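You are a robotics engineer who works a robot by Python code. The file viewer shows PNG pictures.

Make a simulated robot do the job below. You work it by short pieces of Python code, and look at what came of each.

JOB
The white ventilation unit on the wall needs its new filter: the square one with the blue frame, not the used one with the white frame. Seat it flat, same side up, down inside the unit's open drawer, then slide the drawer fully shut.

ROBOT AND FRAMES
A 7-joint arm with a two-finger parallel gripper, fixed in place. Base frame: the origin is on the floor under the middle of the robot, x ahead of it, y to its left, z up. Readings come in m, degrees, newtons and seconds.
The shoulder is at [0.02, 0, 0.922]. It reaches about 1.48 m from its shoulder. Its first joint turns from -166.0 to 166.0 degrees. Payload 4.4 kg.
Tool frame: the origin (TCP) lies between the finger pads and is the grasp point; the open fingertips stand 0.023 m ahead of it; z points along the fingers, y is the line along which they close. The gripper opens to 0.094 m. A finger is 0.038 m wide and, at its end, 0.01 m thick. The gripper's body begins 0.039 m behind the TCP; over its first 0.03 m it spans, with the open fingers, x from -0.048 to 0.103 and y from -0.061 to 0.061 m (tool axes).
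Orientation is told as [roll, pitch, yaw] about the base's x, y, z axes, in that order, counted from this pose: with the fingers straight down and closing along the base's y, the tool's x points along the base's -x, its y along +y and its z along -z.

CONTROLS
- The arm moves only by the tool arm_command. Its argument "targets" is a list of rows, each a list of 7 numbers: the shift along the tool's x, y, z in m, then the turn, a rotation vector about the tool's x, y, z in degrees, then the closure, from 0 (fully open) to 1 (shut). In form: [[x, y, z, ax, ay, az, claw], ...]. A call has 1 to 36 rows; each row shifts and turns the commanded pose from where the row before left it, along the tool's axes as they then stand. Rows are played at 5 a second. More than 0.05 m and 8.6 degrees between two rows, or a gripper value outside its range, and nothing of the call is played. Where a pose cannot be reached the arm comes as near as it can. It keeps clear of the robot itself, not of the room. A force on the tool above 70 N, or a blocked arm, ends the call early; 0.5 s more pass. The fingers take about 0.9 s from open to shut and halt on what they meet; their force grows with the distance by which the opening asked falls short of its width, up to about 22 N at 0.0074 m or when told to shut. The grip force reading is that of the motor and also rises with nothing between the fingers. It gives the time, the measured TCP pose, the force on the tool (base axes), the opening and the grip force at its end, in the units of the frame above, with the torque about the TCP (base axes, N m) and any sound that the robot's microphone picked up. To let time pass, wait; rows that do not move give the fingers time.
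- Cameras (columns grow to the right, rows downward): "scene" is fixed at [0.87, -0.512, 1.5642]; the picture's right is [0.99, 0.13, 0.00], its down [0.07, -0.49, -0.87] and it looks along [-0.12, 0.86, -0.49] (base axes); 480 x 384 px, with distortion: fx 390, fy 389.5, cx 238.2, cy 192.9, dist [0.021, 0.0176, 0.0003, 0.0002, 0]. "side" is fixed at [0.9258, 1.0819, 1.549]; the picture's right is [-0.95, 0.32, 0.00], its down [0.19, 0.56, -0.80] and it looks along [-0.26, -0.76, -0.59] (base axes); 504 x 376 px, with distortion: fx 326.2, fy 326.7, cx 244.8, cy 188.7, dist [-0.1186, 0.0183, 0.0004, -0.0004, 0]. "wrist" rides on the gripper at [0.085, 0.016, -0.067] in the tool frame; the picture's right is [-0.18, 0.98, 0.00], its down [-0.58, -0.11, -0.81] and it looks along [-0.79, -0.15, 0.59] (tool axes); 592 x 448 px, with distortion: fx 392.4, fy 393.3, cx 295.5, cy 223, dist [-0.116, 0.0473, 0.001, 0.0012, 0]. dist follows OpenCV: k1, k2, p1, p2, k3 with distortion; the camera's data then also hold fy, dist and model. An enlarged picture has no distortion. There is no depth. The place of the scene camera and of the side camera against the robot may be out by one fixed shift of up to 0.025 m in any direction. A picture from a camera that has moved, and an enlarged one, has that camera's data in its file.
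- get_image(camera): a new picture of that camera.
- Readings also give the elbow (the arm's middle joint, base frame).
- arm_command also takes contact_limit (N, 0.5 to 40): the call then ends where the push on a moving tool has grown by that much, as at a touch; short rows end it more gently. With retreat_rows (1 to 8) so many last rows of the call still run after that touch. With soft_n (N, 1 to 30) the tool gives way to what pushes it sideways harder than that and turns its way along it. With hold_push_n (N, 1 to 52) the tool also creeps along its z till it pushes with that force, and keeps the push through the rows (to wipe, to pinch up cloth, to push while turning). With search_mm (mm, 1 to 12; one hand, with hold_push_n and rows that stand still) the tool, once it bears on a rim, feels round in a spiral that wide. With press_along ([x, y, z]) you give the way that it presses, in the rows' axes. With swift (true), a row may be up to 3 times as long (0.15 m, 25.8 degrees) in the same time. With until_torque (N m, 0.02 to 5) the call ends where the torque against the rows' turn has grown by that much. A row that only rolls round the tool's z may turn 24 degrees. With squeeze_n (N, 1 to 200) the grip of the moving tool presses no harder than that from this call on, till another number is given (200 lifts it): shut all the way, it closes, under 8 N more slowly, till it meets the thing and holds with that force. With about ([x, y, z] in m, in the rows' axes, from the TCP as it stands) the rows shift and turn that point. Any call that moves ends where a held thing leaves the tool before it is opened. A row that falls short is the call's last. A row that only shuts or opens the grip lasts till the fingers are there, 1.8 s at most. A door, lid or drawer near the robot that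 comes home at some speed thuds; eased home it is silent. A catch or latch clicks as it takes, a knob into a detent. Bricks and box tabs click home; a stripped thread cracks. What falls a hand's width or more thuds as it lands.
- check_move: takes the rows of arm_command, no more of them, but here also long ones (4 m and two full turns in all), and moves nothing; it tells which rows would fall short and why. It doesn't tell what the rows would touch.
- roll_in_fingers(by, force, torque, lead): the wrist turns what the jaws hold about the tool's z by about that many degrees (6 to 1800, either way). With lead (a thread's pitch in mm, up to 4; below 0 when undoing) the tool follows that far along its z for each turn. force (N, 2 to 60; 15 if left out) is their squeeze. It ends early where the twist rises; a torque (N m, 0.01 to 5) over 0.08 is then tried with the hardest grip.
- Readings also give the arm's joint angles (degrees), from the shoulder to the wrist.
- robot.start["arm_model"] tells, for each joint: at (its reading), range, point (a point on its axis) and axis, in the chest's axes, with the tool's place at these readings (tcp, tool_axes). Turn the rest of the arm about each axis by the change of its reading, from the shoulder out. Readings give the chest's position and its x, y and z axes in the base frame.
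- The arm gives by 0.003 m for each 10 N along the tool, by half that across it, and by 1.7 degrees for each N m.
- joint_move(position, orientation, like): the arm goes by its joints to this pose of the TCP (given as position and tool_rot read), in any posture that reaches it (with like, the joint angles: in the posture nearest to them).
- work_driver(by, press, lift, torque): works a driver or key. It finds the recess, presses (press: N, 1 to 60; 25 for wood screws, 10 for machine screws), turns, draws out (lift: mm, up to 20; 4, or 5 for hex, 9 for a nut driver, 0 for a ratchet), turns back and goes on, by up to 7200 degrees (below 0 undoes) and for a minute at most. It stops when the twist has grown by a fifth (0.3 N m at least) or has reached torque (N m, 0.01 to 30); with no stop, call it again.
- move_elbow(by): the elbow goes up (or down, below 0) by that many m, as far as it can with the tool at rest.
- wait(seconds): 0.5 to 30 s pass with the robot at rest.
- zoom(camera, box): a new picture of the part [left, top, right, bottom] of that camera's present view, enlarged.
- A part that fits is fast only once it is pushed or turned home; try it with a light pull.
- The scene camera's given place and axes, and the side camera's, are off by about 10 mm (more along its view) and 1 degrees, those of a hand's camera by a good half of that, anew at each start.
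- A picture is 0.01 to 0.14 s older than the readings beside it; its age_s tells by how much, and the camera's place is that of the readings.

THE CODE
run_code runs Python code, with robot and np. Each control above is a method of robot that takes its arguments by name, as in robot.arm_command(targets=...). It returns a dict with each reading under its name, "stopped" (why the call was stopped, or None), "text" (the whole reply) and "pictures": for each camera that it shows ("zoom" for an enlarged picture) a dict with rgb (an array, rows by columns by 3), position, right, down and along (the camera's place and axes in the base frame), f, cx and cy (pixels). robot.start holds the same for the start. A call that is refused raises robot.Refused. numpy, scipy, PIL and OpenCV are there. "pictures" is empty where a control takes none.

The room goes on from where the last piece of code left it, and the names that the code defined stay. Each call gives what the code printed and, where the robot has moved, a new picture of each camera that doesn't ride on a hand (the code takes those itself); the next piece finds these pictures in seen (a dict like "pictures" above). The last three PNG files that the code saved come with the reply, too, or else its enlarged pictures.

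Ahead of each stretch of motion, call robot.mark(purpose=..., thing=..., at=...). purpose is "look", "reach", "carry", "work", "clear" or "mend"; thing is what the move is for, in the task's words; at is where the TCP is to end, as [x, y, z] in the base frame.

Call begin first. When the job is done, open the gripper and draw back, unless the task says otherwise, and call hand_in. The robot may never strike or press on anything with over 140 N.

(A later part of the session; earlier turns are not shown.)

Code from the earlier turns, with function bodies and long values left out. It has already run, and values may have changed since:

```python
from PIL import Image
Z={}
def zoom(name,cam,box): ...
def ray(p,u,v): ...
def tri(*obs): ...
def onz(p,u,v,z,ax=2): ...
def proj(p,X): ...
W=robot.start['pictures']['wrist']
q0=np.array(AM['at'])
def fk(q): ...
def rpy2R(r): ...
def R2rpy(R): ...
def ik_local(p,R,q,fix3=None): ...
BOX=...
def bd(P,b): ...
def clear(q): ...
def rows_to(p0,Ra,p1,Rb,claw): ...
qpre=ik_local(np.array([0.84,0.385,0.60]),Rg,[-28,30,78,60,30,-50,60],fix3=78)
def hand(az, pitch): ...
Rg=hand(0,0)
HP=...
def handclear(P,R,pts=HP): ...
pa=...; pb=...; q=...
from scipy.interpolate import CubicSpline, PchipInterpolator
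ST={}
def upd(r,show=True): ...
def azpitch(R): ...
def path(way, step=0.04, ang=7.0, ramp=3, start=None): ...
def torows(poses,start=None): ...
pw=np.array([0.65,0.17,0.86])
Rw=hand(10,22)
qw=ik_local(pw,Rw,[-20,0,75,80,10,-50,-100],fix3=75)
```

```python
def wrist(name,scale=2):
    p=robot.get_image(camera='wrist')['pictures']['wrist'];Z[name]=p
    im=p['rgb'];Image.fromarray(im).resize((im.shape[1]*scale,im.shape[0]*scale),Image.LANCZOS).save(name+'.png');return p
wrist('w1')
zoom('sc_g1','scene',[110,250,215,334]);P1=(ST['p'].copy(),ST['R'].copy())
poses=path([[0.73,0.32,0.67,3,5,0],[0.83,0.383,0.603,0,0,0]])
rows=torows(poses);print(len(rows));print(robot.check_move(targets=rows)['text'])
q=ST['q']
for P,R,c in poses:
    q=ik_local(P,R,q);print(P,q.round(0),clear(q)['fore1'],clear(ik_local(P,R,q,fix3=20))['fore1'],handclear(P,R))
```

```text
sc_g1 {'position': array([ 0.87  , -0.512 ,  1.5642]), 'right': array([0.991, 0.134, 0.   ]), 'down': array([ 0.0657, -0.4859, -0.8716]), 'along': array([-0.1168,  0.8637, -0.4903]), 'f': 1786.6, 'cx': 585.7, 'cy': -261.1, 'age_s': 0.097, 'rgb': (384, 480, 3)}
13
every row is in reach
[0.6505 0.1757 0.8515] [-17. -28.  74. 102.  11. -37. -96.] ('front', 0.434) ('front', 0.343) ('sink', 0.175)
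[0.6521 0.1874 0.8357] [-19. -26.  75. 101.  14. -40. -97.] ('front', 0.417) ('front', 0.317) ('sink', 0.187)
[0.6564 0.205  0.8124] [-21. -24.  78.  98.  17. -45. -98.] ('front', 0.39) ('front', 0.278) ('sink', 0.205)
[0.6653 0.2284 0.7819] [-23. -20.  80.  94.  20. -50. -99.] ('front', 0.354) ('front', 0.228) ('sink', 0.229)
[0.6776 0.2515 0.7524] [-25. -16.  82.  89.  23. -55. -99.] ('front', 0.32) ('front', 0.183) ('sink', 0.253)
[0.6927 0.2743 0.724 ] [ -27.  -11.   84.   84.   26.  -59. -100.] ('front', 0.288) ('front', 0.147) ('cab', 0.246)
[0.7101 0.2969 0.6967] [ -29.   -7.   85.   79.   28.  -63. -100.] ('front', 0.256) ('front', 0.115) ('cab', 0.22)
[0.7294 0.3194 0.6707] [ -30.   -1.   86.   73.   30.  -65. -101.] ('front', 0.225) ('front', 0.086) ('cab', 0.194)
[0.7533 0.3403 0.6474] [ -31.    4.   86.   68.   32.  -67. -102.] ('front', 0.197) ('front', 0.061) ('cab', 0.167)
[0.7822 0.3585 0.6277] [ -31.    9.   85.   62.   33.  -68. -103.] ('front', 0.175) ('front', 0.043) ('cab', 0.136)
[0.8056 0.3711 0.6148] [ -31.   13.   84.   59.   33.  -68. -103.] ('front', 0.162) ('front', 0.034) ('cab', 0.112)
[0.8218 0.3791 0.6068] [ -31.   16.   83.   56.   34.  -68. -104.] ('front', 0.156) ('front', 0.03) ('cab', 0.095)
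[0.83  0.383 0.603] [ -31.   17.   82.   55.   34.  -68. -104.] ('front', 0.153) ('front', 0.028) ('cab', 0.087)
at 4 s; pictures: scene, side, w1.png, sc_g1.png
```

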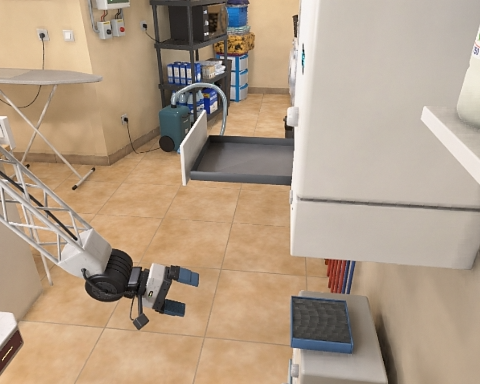

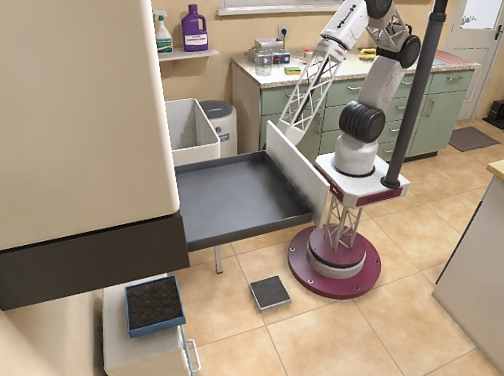

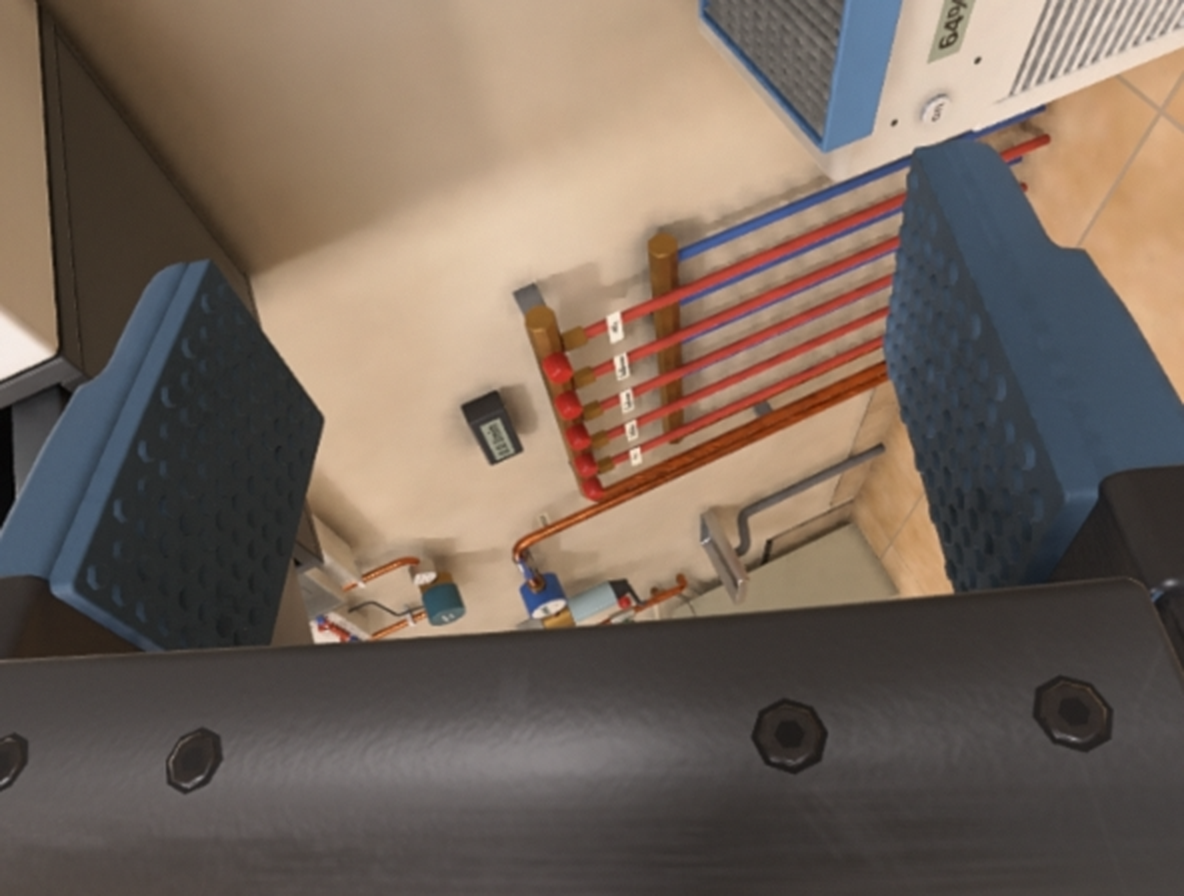

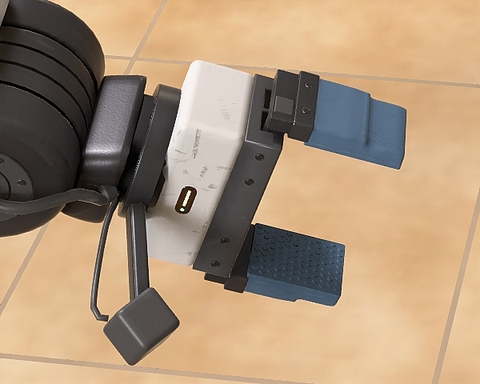

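```python
w1=Z['w1']
print('button',onz(w1,935/2,110/2,0.94,0),'display',onz(w1,945/2,58/2,0.945,0),onz(w1,960/2,0,0.945,0))
print('corner top',tri((w1,824/2,150/2),(Z['sc_f'],86,66),(Z['si_f'],357,226)),onz(w1,824/2,150/2,0.919,0),onz(w1,872/2,134/2,0.919,0))
print('corner far',tri((w1,700/2,15/2),(Z['wr_f'],489,187)))
r=upd(robot.arm_command(targets=rows[:7]))
print(clear(ST['q']))
wrist('w2')
```

```text
button [0.94   0.4799 0.5003] display [0.945  0.4392 0.5004] [0.945  0.3954 0.5025]
corner top (array([0.9213, 0.4689, 0.6114]), [0.0122, 0.0114, 0.0021]) [0.919  0.4508 0.6116] [0.919  0.4539 0.5738]
corner far (array([1.1016, 0.4614, 0.6069]), [0.0015, 0.0015])
{'stopped': None, 'time_s': 6.1, 'position': [0.7105, 0.2976, 0.6975], 'tool_rot': [-82.9, 0.3, 93.9], 'force': [-0.3, 0.4, 0.0], 'torque': [-0.02, -0.02, -0.01], 'grip_width': 0.0937, 'gripper_force': 0.1, 'joint angles': [-29.0, -5.9, 84.6, 79.0, 28.3, -63.0, -100.8], 'elbow': [0.2888, 0.1476, 1.2795]}
[]
{'upper': ('front', 0.383), 'fore1': ('front', 0.253), 'fore2': ('front', 0.221), 'hand': ('cab', 0.258)}
at 6 s; pictures: scene, side, w2.png
```

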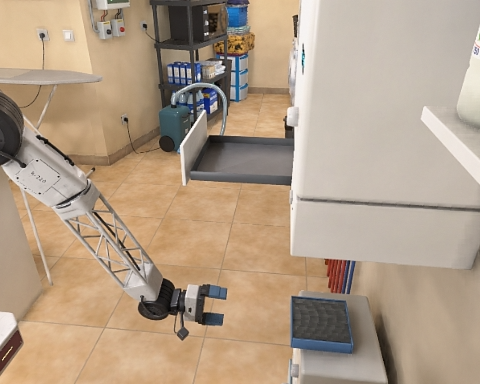

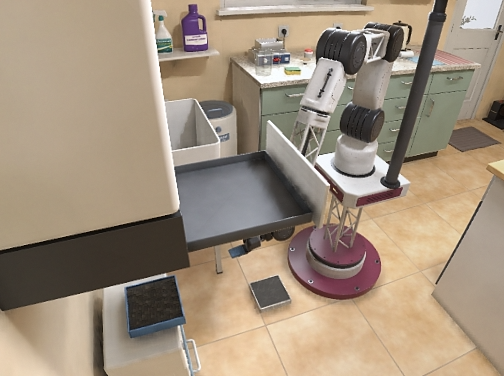

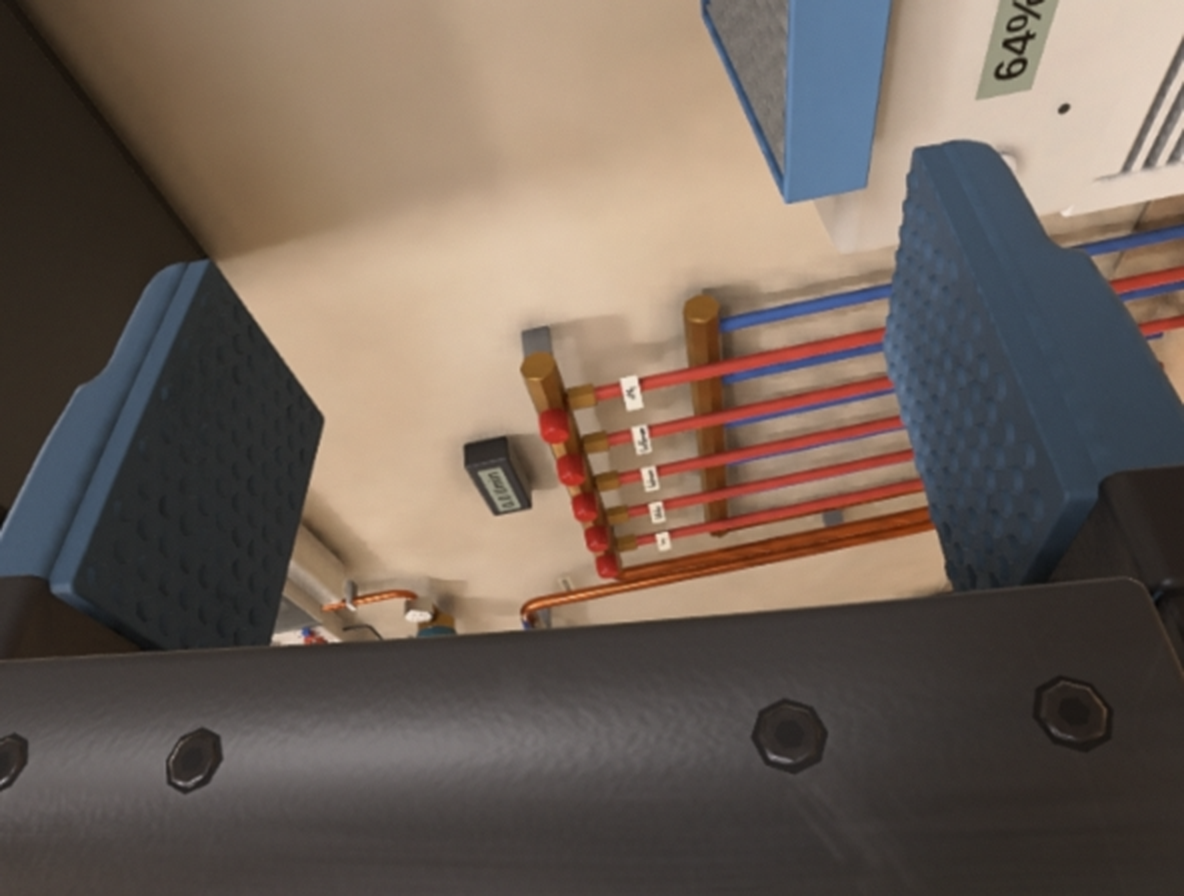

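```python
w2=Z['w2'];P2=(ST['p'].copy(),ST['R'].copy())
print('top',tri((w1,824/2,150/2),(w2,785/2,203/2)),onz(w2,785/2,203/2,0.919,0))
print('bot',tri((w1,872/2,134/2),(w2,866/2,187/2)),onz(w2,866/2,187/2,0.919,0))
print('led',tri((w1,977/2,61/2),(w2,1063/2,108/2)))
print('far',tri((w1,700/2,15/2),(w2,702/2,12/2),(Z['wr_f'],489,187)))
from PIL import ImageDraw
def overlay(name,pose,g=0.047,extra=[],scale=2):
    p=Z[name];im=Image.fromarray(p['rgb']).resize((p['rgb'].shape[1]*scale,p['rgb'].shape[0]*scale),Image.LANCZOS);d=ImageDraw.Draw(im)
    P,R=pose
    for X in [P+R@np.array([x,y,0.023]) for x in(-0.019,0.019) for y in(-g,g,-g-0.01,g+0.01)]+list(extra):
        u,v=(proj(p,X)+0.5)*scale;d.ellipse([u-2,v-2,u+2,v+2],fill='red')
    im.save(name+'.png')
for cam,n in [('scene','sc_g2'),('side','si_g2')]:
    u,v=proj(robot.start['pictures'][cam],ST['p']);zoom(n,cam,[int(u)-42,int(v)-32,int(u)+42,int(v)+32]);overlay(n,P2)
overlay('w2',P2)
```

```text
top (array([0.9332, 0.4678, 0.6002]), [0.0003, 0.0003]) [0.919  0.4554 0.6046]
bot (array([0.9334, 0.4699, 0.5606]), [0.0007, 0.0007]) [0.919  0.4559 0.5669]
led (array([0.9628, 0.4715, 0.4479]), [0.0013, 0.0013])
far (array([1.1047, 0.4626, 0.6036]), [0.0017, 0.0029, 0.0028])
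sc_g2 {'position': array([ 0.87  , -0.512 ,  1.5642]), 'right': array([0.991, 0.134, 0.   ]), 'down': array([ 0.0657, -0.4859, -0.8716]), 'along': array([-0.1168,  0.8637, -0.4903]), 'f': 2231.2, 'cx': 338.2, 'cy': -493.9, 'age_s': 0.091, 'rgb': (384, 480, 3)}
si_g2 {'position': array([0.9258, 1.0819, 1.549 ]), 'right': array([-0.9463,  0.3232,  0.    ]), 'down': array([ 0.192 ,  0.5622, -0.8044]), 'along': array([-0.26  , -0.7612, -0.5941]), 'f': 1892.6, 'cx': 339.1, 'cy': -141.1, 'age_s': 0.09, 'rgb': (376, 504, 3)}
at 6 s; pictures: sc_g2.png, si_g2.png, w2.png
```

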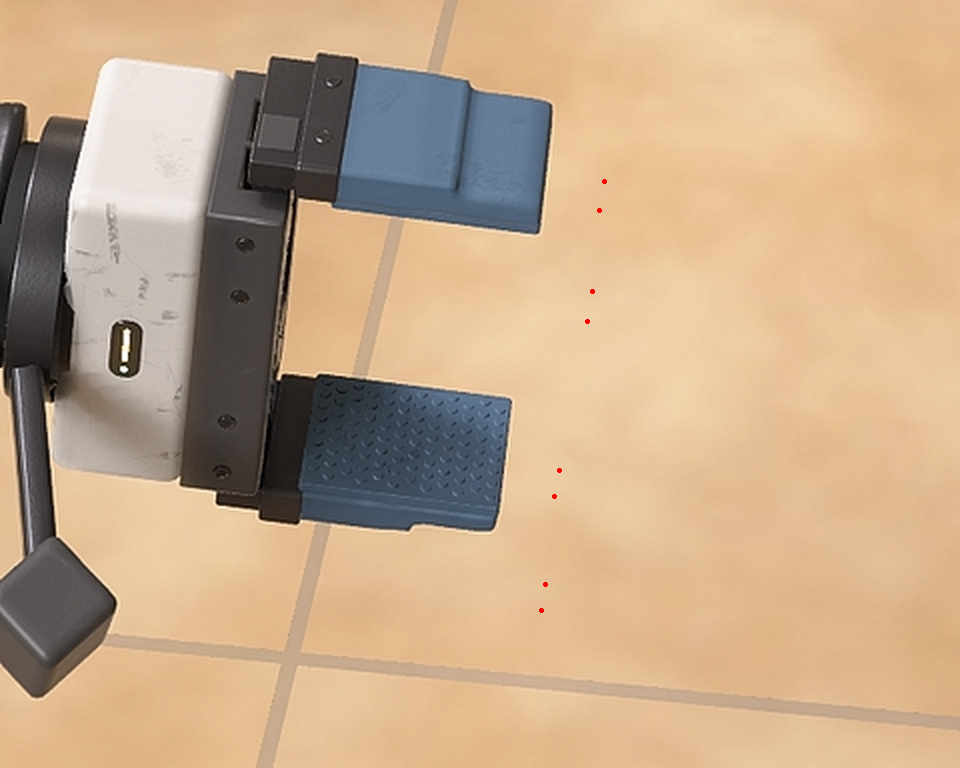

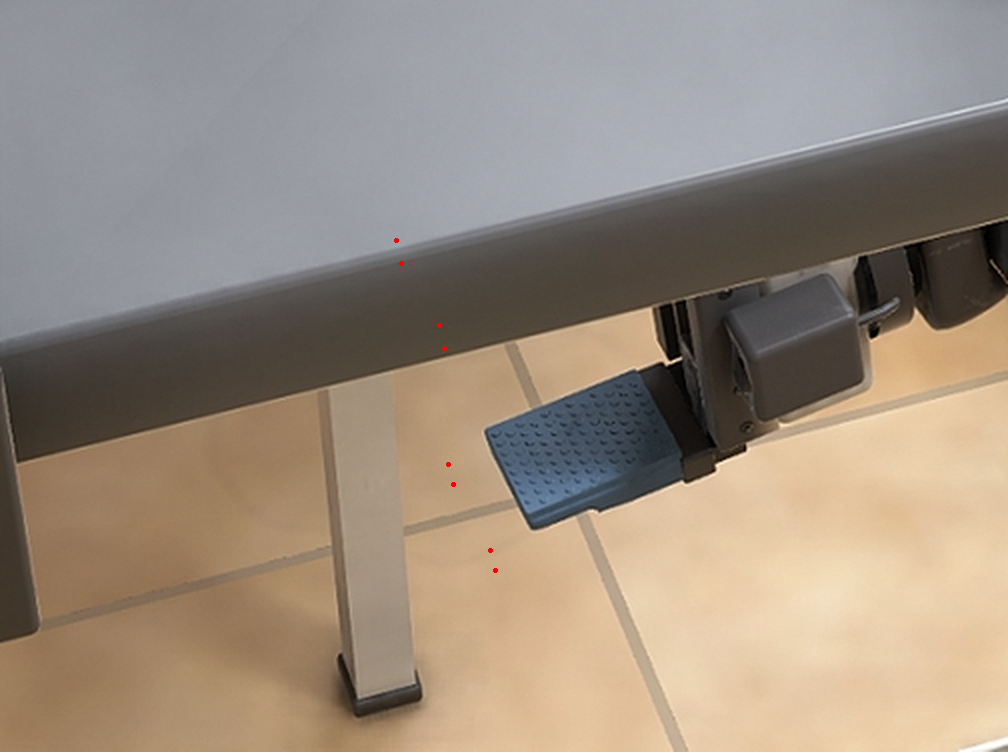

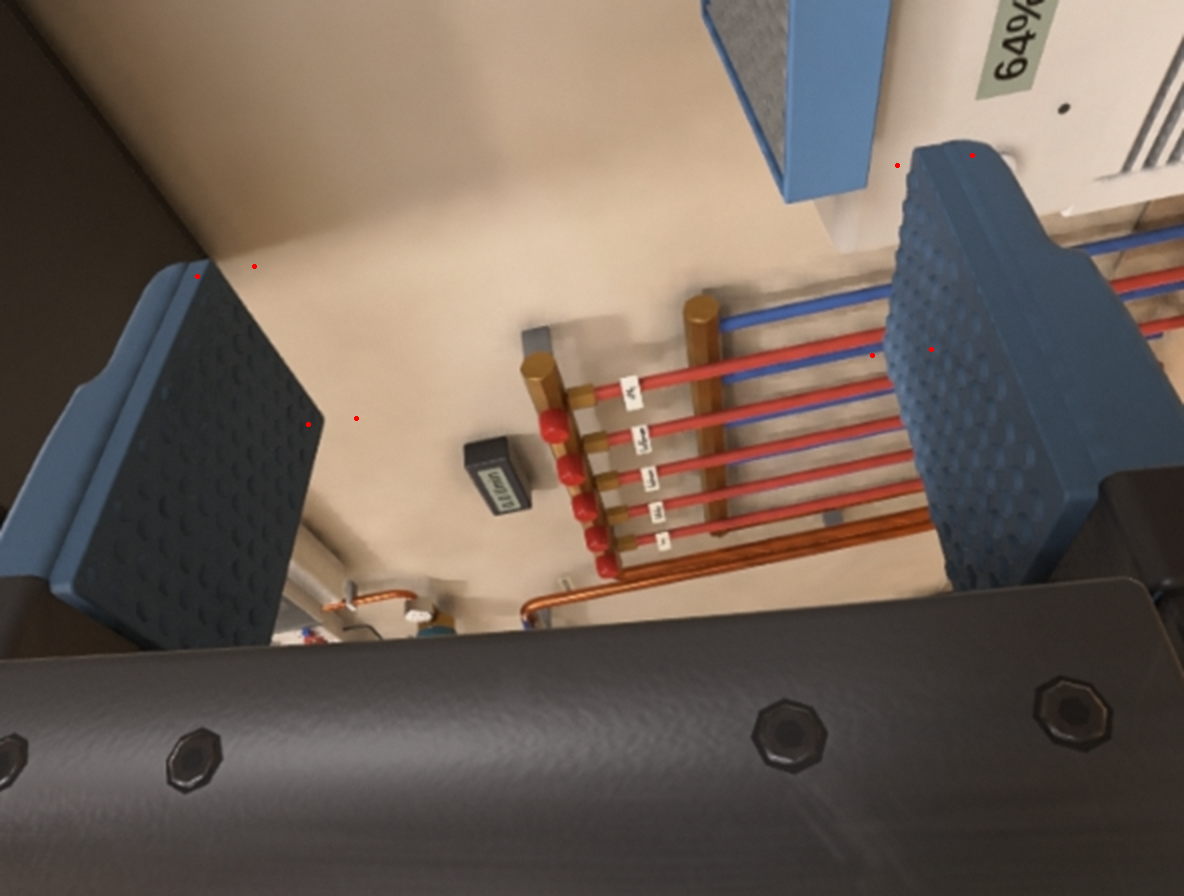

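```python
P,R=P2
for (u1,v1),(u2,v2),x in [((511,399),(530,515),-0.019),((500,504),(486,431),0.019)]:
    X,e=tri((Z['sc_g2'],u1/2,v1/2),(Z['si_g2'],u2/2,v2/2));print(P+R@np.array([x,0.048,0.023])-X,e)
OFF=np.array([0.014,-0.010,-0.020])
BOX={k:(np.array(a)+OFF,np.array(b)+OFF) for k,(a,b) in BOX.items()}
poses=path([[0.80,0.365,0.605,0.5,1,0],[0.885,0.379,0.581,0,0,0]],ramp=2)
q=ST['q']
for P,R,c in poses+[(np.array([0.935,0.379,0.581]),Rg,0)]:
    q=ik_local(P,R,q);print(P,q.round(0),clear(q)['fore1'],clear(q)['fore2'],handclear(P,R))
r=upd(robot.arm_command(targets=torows(poses)))
print(clear(ST['q']));P3=(ST['p'].copy(),ST['R'].copy())
wrist('w3')
for cam,n in [('scene','sc_g3'),('side','si_g3')]:
    u,v=proj(robot.start['pictures'][cam],ST['p']-OFF+[0.03,0,0]);zoom(n,cam,[int(u)-42,int(v)-32,int(u)+42,int(v)+32]);overlay(n,(P3[0]-OFF,P3[1]))
```

```text
[ 0.0124 -0.0059 -0.0186] [0.0009, 0.0009]
[ 0.0117 -0.0074 -0.0195] [0.0008, 0.0008]
[0.7155 0.305  0.6877] [ -29.   -4.   85.   77.   29.  -64. -101.] ('front', 0.25) ('front', 0.215) ('cab', 0.231)
[0.7271 0.3193 0.6687] [ -30.   -1.   85.   74.   30.  -66. -101.] ('front', 0.23) ('front', 0.205) ('cab', 0.213)
[0.7489 0.3391 0.6422] [ -31.    4.   85.   68.   32.  -68. -101.] ('front', 0.201) ('front', 0.19) ('cab', 0.186)
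[0.7762 0.3558 0.6189] [ -31.   10.   84.   63.   33.  -69. -102.] ('front', 0.177) ('front', 0.175) ('cab', 0.156)
[0.8094 0.3676 0.6008] [ -31.   15.   83.   58.   33.  -69. -103.] ('front', 0.159) ('front', 0.159) ('cab', 0.122)
[0.8462 0.3753 0.5883] [ -30.   19.   81.   54.   32.  -68. -103.] ('front', 0.146) ('front', 0.146) ('cab', 0.085)
[0.8719 0.3783 0.5829] [ -29.   22.   80.   51.   32.  -67. -104.] ('front', 0.141) ('front', 0.141) ('cab', 0.059)
[0.885 0.379 0.581] [ -29.   23.   79.   50.   32.  -66. -104.] ('front', 0.138) ('front', 0.138) ('cab', 0.046)
[0.935 0.379 0.581] [ -27.   27.   76.   46.   31.  -63. -105.] ('front', 0.13) ('front', 0.133) ('cab', 0.0)
{'stopped': None, 'time_s': 8.2, 'position': [0.8877, 0.3776, 0.5806], 'tool_rot': [-90.0, 0.2, 90.4], 'force': [0.3, 0.4, 0.5], 'torque': [-0.02, 0.01, -0.01], 'grip_width': 0.0937, 'gripper_force': 0.0, 'joint angles': [-28.6, 24.8, 75.8, 53.1, 30.9, -67.1, -103.3], 'elbow': [0.4281, 0.2225, 1.1185]}
[]
{'upper': ('front', 0.222), 'fore1': ('front', 0.129), 'fore2': ('front', 0.13), 'hand': ('cab', 0.071)}
sc_g3 {'position': array([ 0.87  , -0.512 ,  1.5642]), 'right': array([0.991, 0.134, 0.   ]), 'down': array([ 0.0657, -0.4859, -0.8716]), 'along': array([-0.1168,  0.8637, -0.4903]), 'f': 2235.4, 'cx': -33.1, 'cy': -529.0, 'age_s': 0.107, 'rgb': (384, 480, 3)}
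si_g3 {'position': array([0.9258, 1.0819, 1.549 ]), 'right': array([-0.9463,  0.3232,  0.    ]), 'down': array([ 0.192 ,  0.5622, -0.8044]), 'along': array([-0.26  , -0.7612, -0.5941]), 'f': 1800.8, 'cx': 591.8, 'cy': -417.7, 'age_s': 0.107, 'rgb': (376, 504, 3)}
at 8 s; pictures: scene, side, w3.png, sc_g3.png, si_g3.png
```

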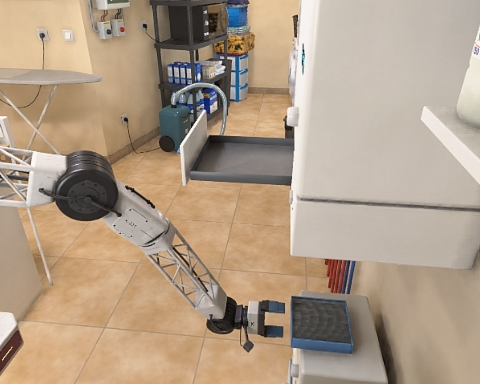

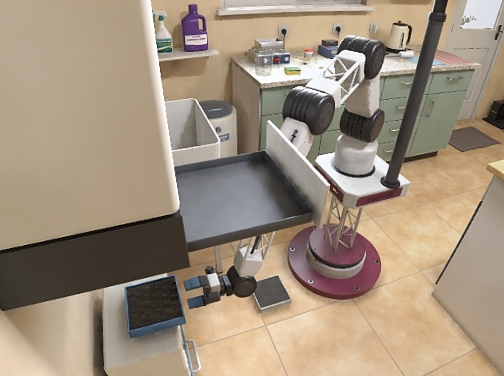

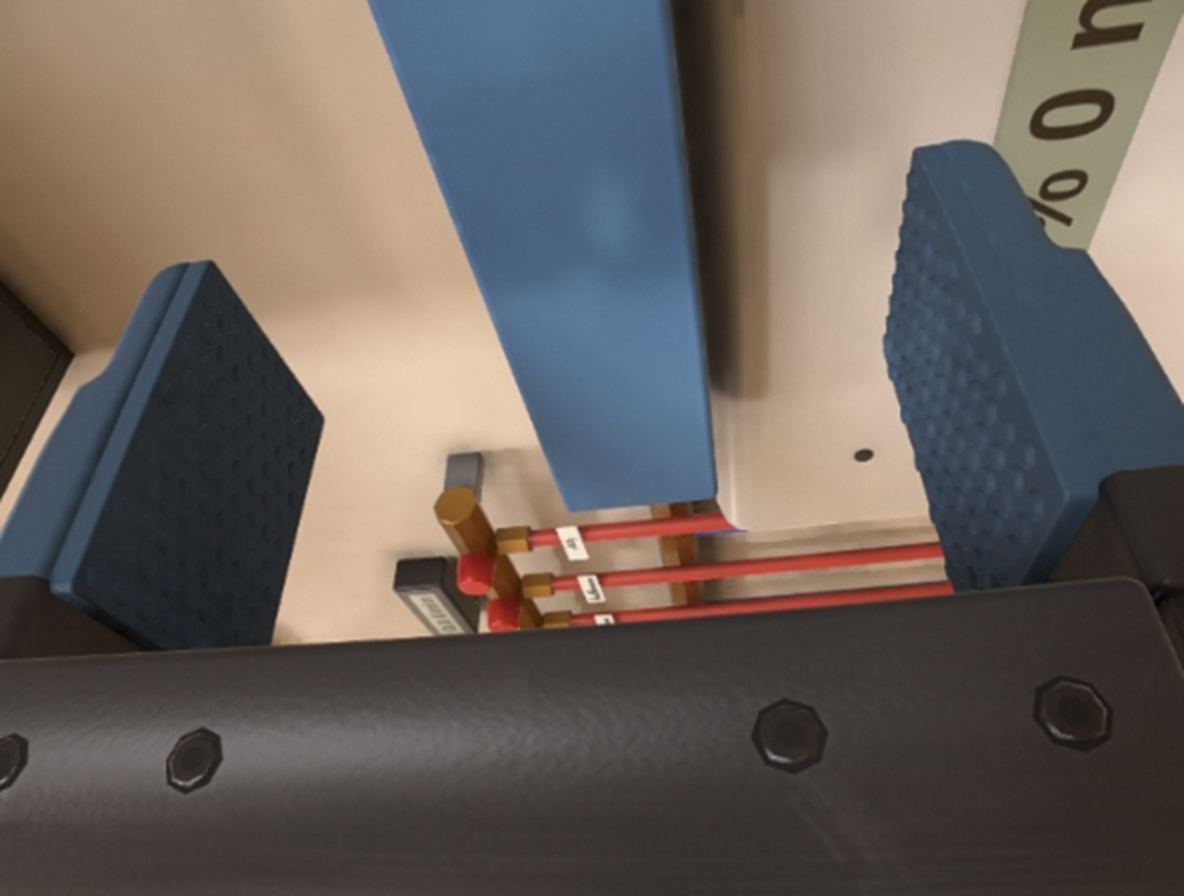

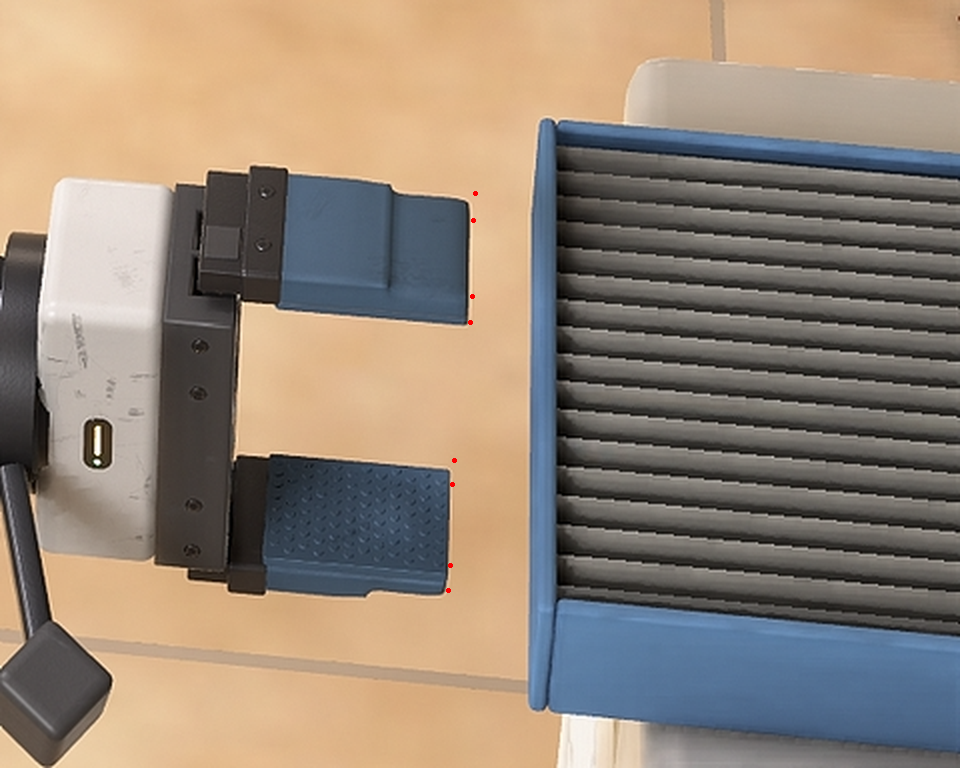

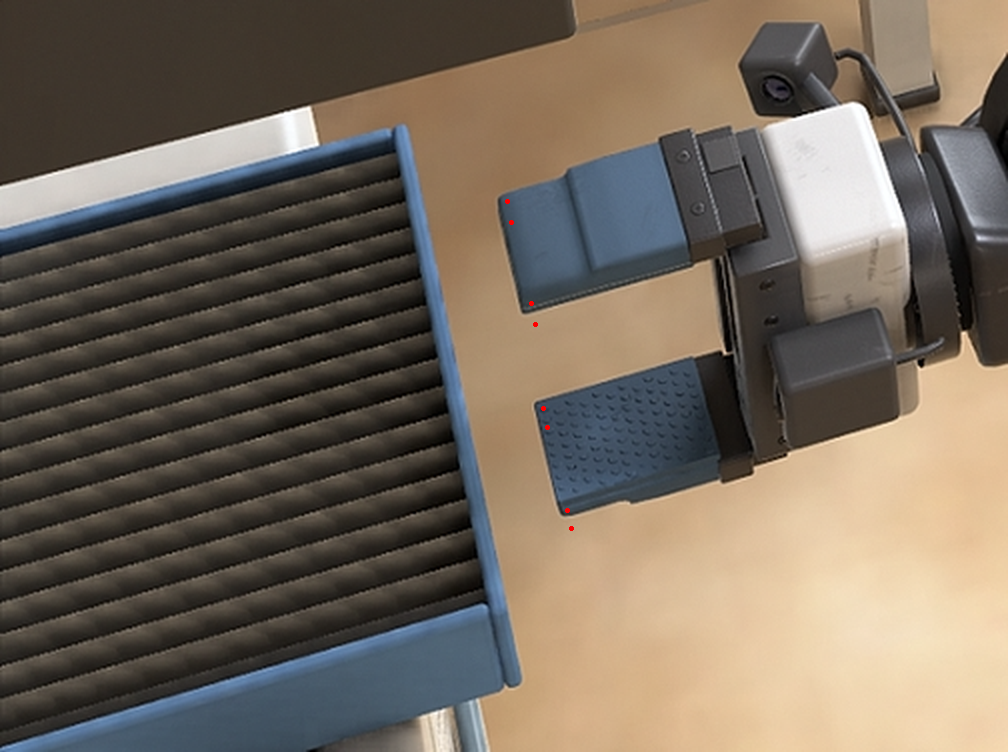

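```python
w3=Z['w3']
print('top',tri((w1,824/2,150/2),(w2,785/2,203/2),(w3,567/2,511/2)))
print('bot',tri((w1,872/2,134/2),(w2,866/2,187/2),(w3,717/2,497/2)))
print('led',tri((w1,894/2,123/2),(w3,863/2,455/2)))
a,b=Z['sc_g3'],Z['si_g3'];P,R=P3
offs=[]
for (u1,v1),(u2,v2),x,y in [((450,470),(559,500),-0.019,0.049),((447,571),(535,404),0.019,0.049),((470,201),(521,297),-0.019,-0.057),((467,299),(499,195),0.019,-0.057)]:
    X,e=tri((a,u1/2,v1/2),(b,u2/2,v2/2));offs.append(P+R@np.array([x,y,0.023])-X);print(offs[-1],e)
o=np.mean(offs,0)
for uv1,uv2 in [((540,119),(516,606)),((529,609),(408,125)),((529,709),(522,683))][:2]:
    X,e=tri((a,uv1[0]/2,uv1[1]/2),(b,uv2[0]/2,uv2[1]/2));print(X+o,e)
print('bottom',onz(a,529/2,709/2,0.300,1)+o,onz(b,522/2,683/2,0.477,1)+o)
print('cab front',onz(a,626/2,110/2,0.572)+o,onz(b,318/2,140/2,0.572)+o)
for uv in [(370,0),(567,511),(670,0),(717,497),(745,0),(738,526)]:print(uv,onz(w3,uv[0]/2,uv[1]/2,0.933,0))
```

```text
top (array([0.9276, 0.4628, 0.603 ]), [0.0015, 0.001, 0.001])
bot (array([0.9284, 0.4651, 0.5639]), [0.0011, 0.0014, 0.0006])
led (array([0.9587, 0.4988, 0.5179]), [0.0002, 0.0002])
[ 0.0136 -0.006  -0.0217] [0.0012, 0.0012]
[ 0.0133 -0.0078 -0.0217] [0.0014, 0.0014]
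[ 0.0134 -0.007  -0.0195] [0.0018, 0.0018]
[ 0.0137 -0.0078 -0.0206] [0.0015, 0.0015]
[0.9304 0.4701 0.5989] [0.0011, 0.0011]
[0.9315 0.2923 0.5987] [0.0021, 0.0021]
bottom [0.9319 0.2929 0.5602] [0.9339 0.4699 0.5608]
cab front [0.9579 0.5277 0.5511] [0.9627 0.2486 0.5511]
(370, 0) [0.933  0.3336 0.6047]
(567, 511) [0.933  0.4733 0.6054]
(670, 0) [0.933  0.3417 0.5632]
(717, 497) [0.933  0.4736 0.5642]
(745, 0) [0.933  0.3435 0.5528]
(738, 526) [0.933  0.4903 0.559 ]
at 8 s; pictures: none, as the robot has not moved
```

```python
robot.mark(purpose='reach',thing='new filter with the blue frame',at=[0.9315,0.379,0.5815])
poses=path([[0.9315,0.379,0.5815,0,0,0.3]],step=0.012,ramp=1)
r=upd(robot.arm_command(targets=torows(poses),contact_limit=4));ST['claw']=0.3
wrist('w4')
if not r['stopped']:
    r=upd(robot.arm_command(targets=[[0,0,0,0,0,0,0.5],[0,0,0,0,0,0,1],[0,0,0,0,0,0,1]]));ST['claw']=1
    wrist('w4')
for cam,n in [('scene','sc_g4'),('side','si_g4')]:
    u,v=proj(robot.start['pictures'][cam],ST['p']-OFF+[0.06,0,0]);zoom(n,cam,[int(u)-55,int(v)-42,int(u)+55,int(v)+42])
```

```text
{'stopped': None, 'time_s': 10.3, 'position': [0.9302, 0.3796, 0.5812], 'tool_rot': [-90.1, 0.0, 90.0], 'force': [0.0, 0.2, -0.5], 'torque': [0.0, 0.0, -0.01], 'grip_width': 0.066, 'gripper_force': 0.0, 'joint angles': [-27.4, 28.4, 72.9, 50.0, 30.7, -64.8, -104.2], 'elbow': [0.4487, 0.2207, 1.1081]}
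[]
{'stopped': None, 'time_s': 11.9, 'position': [0.9301, 0.3795, 0.5811], 'tool_rot': [-90.1, 0.0, 90.0], 'force': [-0.8, 0.6, 0.3], 'torque': [-0.05, -0.01, -0.01], 'grip_width': 0.0398, 'gripper_force': 22.2, 'joint angles': [-27.4, 28.5, 72.9, 50.0, 30.6, -64.9, -104.2], 'elbow': [0.4496, 0.225, 1.1043]}
['mean force: [0.06, 0.0, 0.02]']
sc_g4 {'position': array([ 0.87  , -0.512 ,  1.5642]), 'right': array([0.991, 0.134, 0.   ]), 'down': array([ 0.0657, -0.4859, -0.8716]), 'along': array([-0.1168,  0.8637, -0.4903]), 'f': 1707.7, 'cx': -68.9, 'cy': -367.2, 'age_s': 0.101, 'rgb': (384, 480, 3)}
si_g4 {'position': array([0.9258, 1.0819, 1.549 ]), 'right': array([-0.9463,  0.3232,  0.    ]), 'down': array([ 0.192 ,  0.5622, -0.8044]), 'along': array([-0.26  , -0.7612, -0.5941]), 'f': 1346.8, 'cx': 599.6, 'cy': -295.6, 'age_s': 0.1, 'rgb': (376, 504, 3)}
at 12 s; pictures: scene, side, w4.png, sc_g4.png, si_g4.png
```

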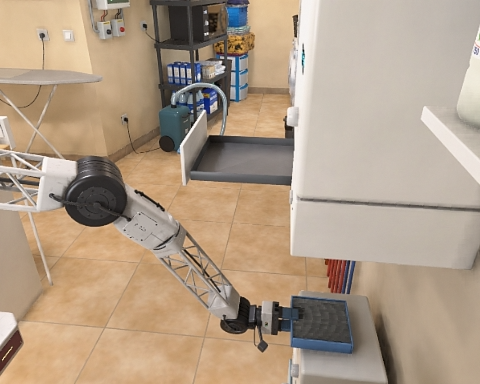

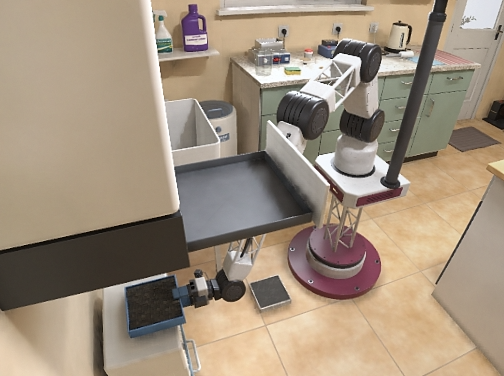

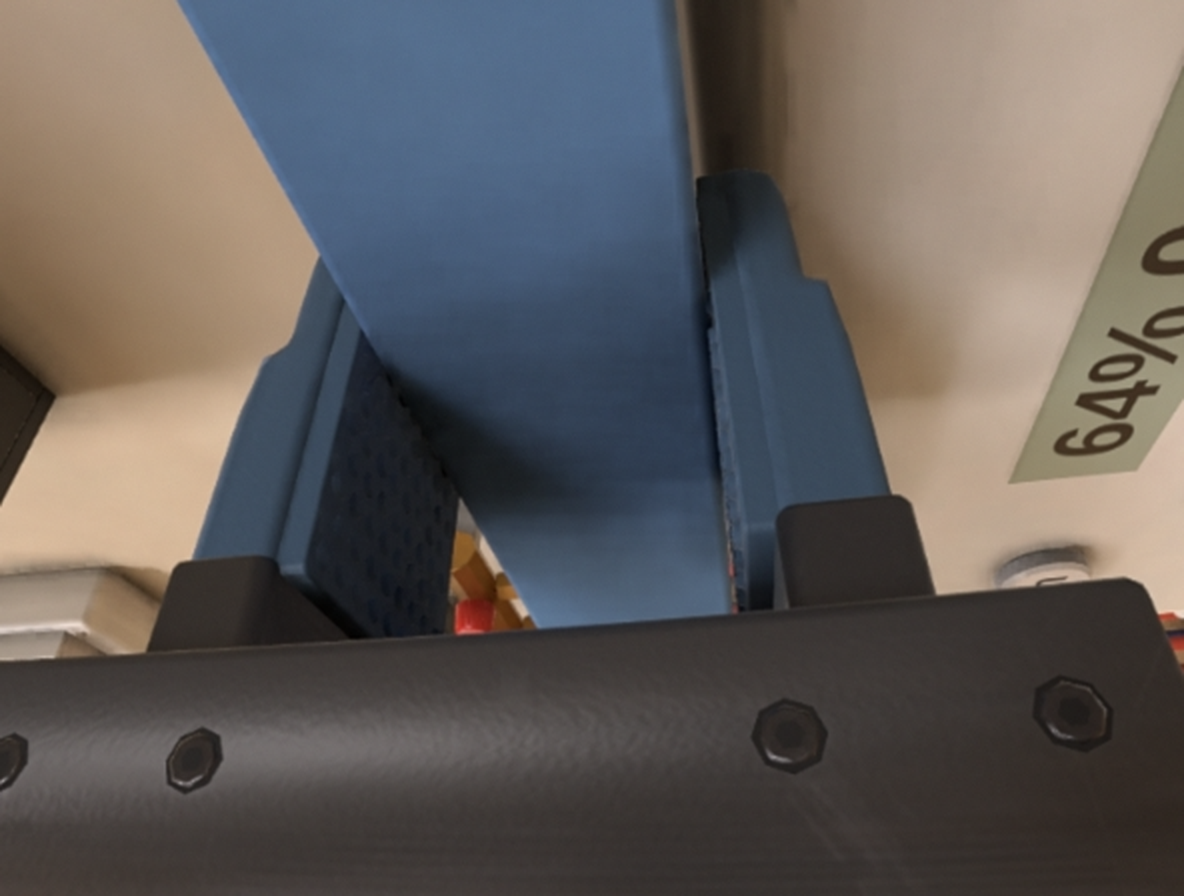

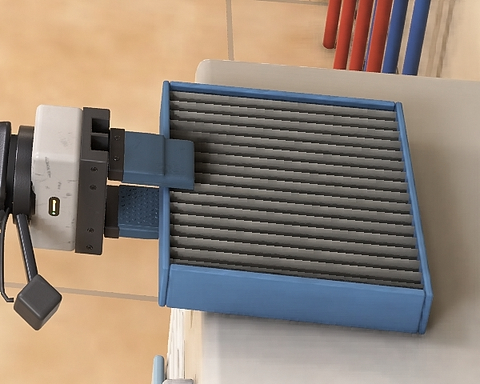

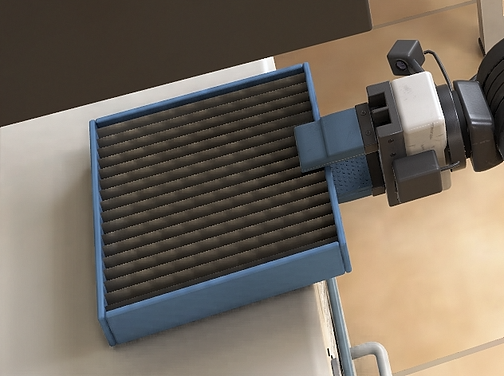

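```python
P4=(ST['p'].copy(),ST['R'].copy())
robot.mark(purpose='carry',thing='new filter with the blue frame',at=[0.755,0.44,1.15])
poses=path([[0.922,0.377,0.612,0,0,1]],step=0.012,ramp=1)
r=upd(robot.arm_command(targets=torows(poses)));P5=(ST['p'].copy(),ST['R'].copy())
wrist('w5')
for cam,n in [('scene','sc_g5'),('side','si_g5')]:
    u,v=proj(robot.start['pictures'][cam],ST['p']-OFF+[0.06,0,0]);zoom(n,cam,[int(u)-55,int(v)-42,int(u)+55,int(v)+42])
FP=np.array([[x,y,z] for x in(-0.090,0.087) for y in(-0.02,0.02) for z in(0.001,0.179)])
for n in['sc_g5','si_g5']:overlay(n,(P5[0]-o,P5[1]),g=0.02,extra=P5[0]-o+FP@P5[1].T)
```

```text
{'stopped': None, 'time_s': 13.0, 'position': [0.9208, 0.3765, 0.612], 'tool_rot': [-89.9, 0.1, 89.9], 'force': [0.2, 0.9, -1.1], 'torque': [-0.03, 0.07, 0.0], 'grip_width': 0.0398, 'gripper_force': 22.0, 'joint angles': [-27.5, 24.8, 73.3, 52.8, 30.9, -64.4, -104.5], 'elbow': [0.438, 0.2175, 1.1341]}
[]
sc_g5 {'position': array([ 0.87  , -0.512 ,  1.5642]), 'right': array([0.991, 0.134, 0.   ]), 'down': array([ 0.0657, -0.4859, -0.8716]), 'along': array([-0.1168,  0.8637, -0.4903]), 'f': 1707.7, 'cx': -60.1, 'cy': -341.1, 'age_s': 0.091, 'rgb': (384, 480, 3)}
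si_g5 {'position': array([0.9258, 1.0819, 1.549 ]), 'right': array([-0.9463,  0.3232,  0.    ]), 'down': array([ 0.192 ,  0.5622, -0.8044]), 'along': array([-0.26  , -0.7612, -0.5941]), 'f': 1356.7, 'cx': 597.0, 'cy': -268.4, 'age_s': 0.09, 'rgb': (376, 504, 3)}
at 13 s; pictures: scene, side, w5.png, sc_g5.png, si_g5.png
```

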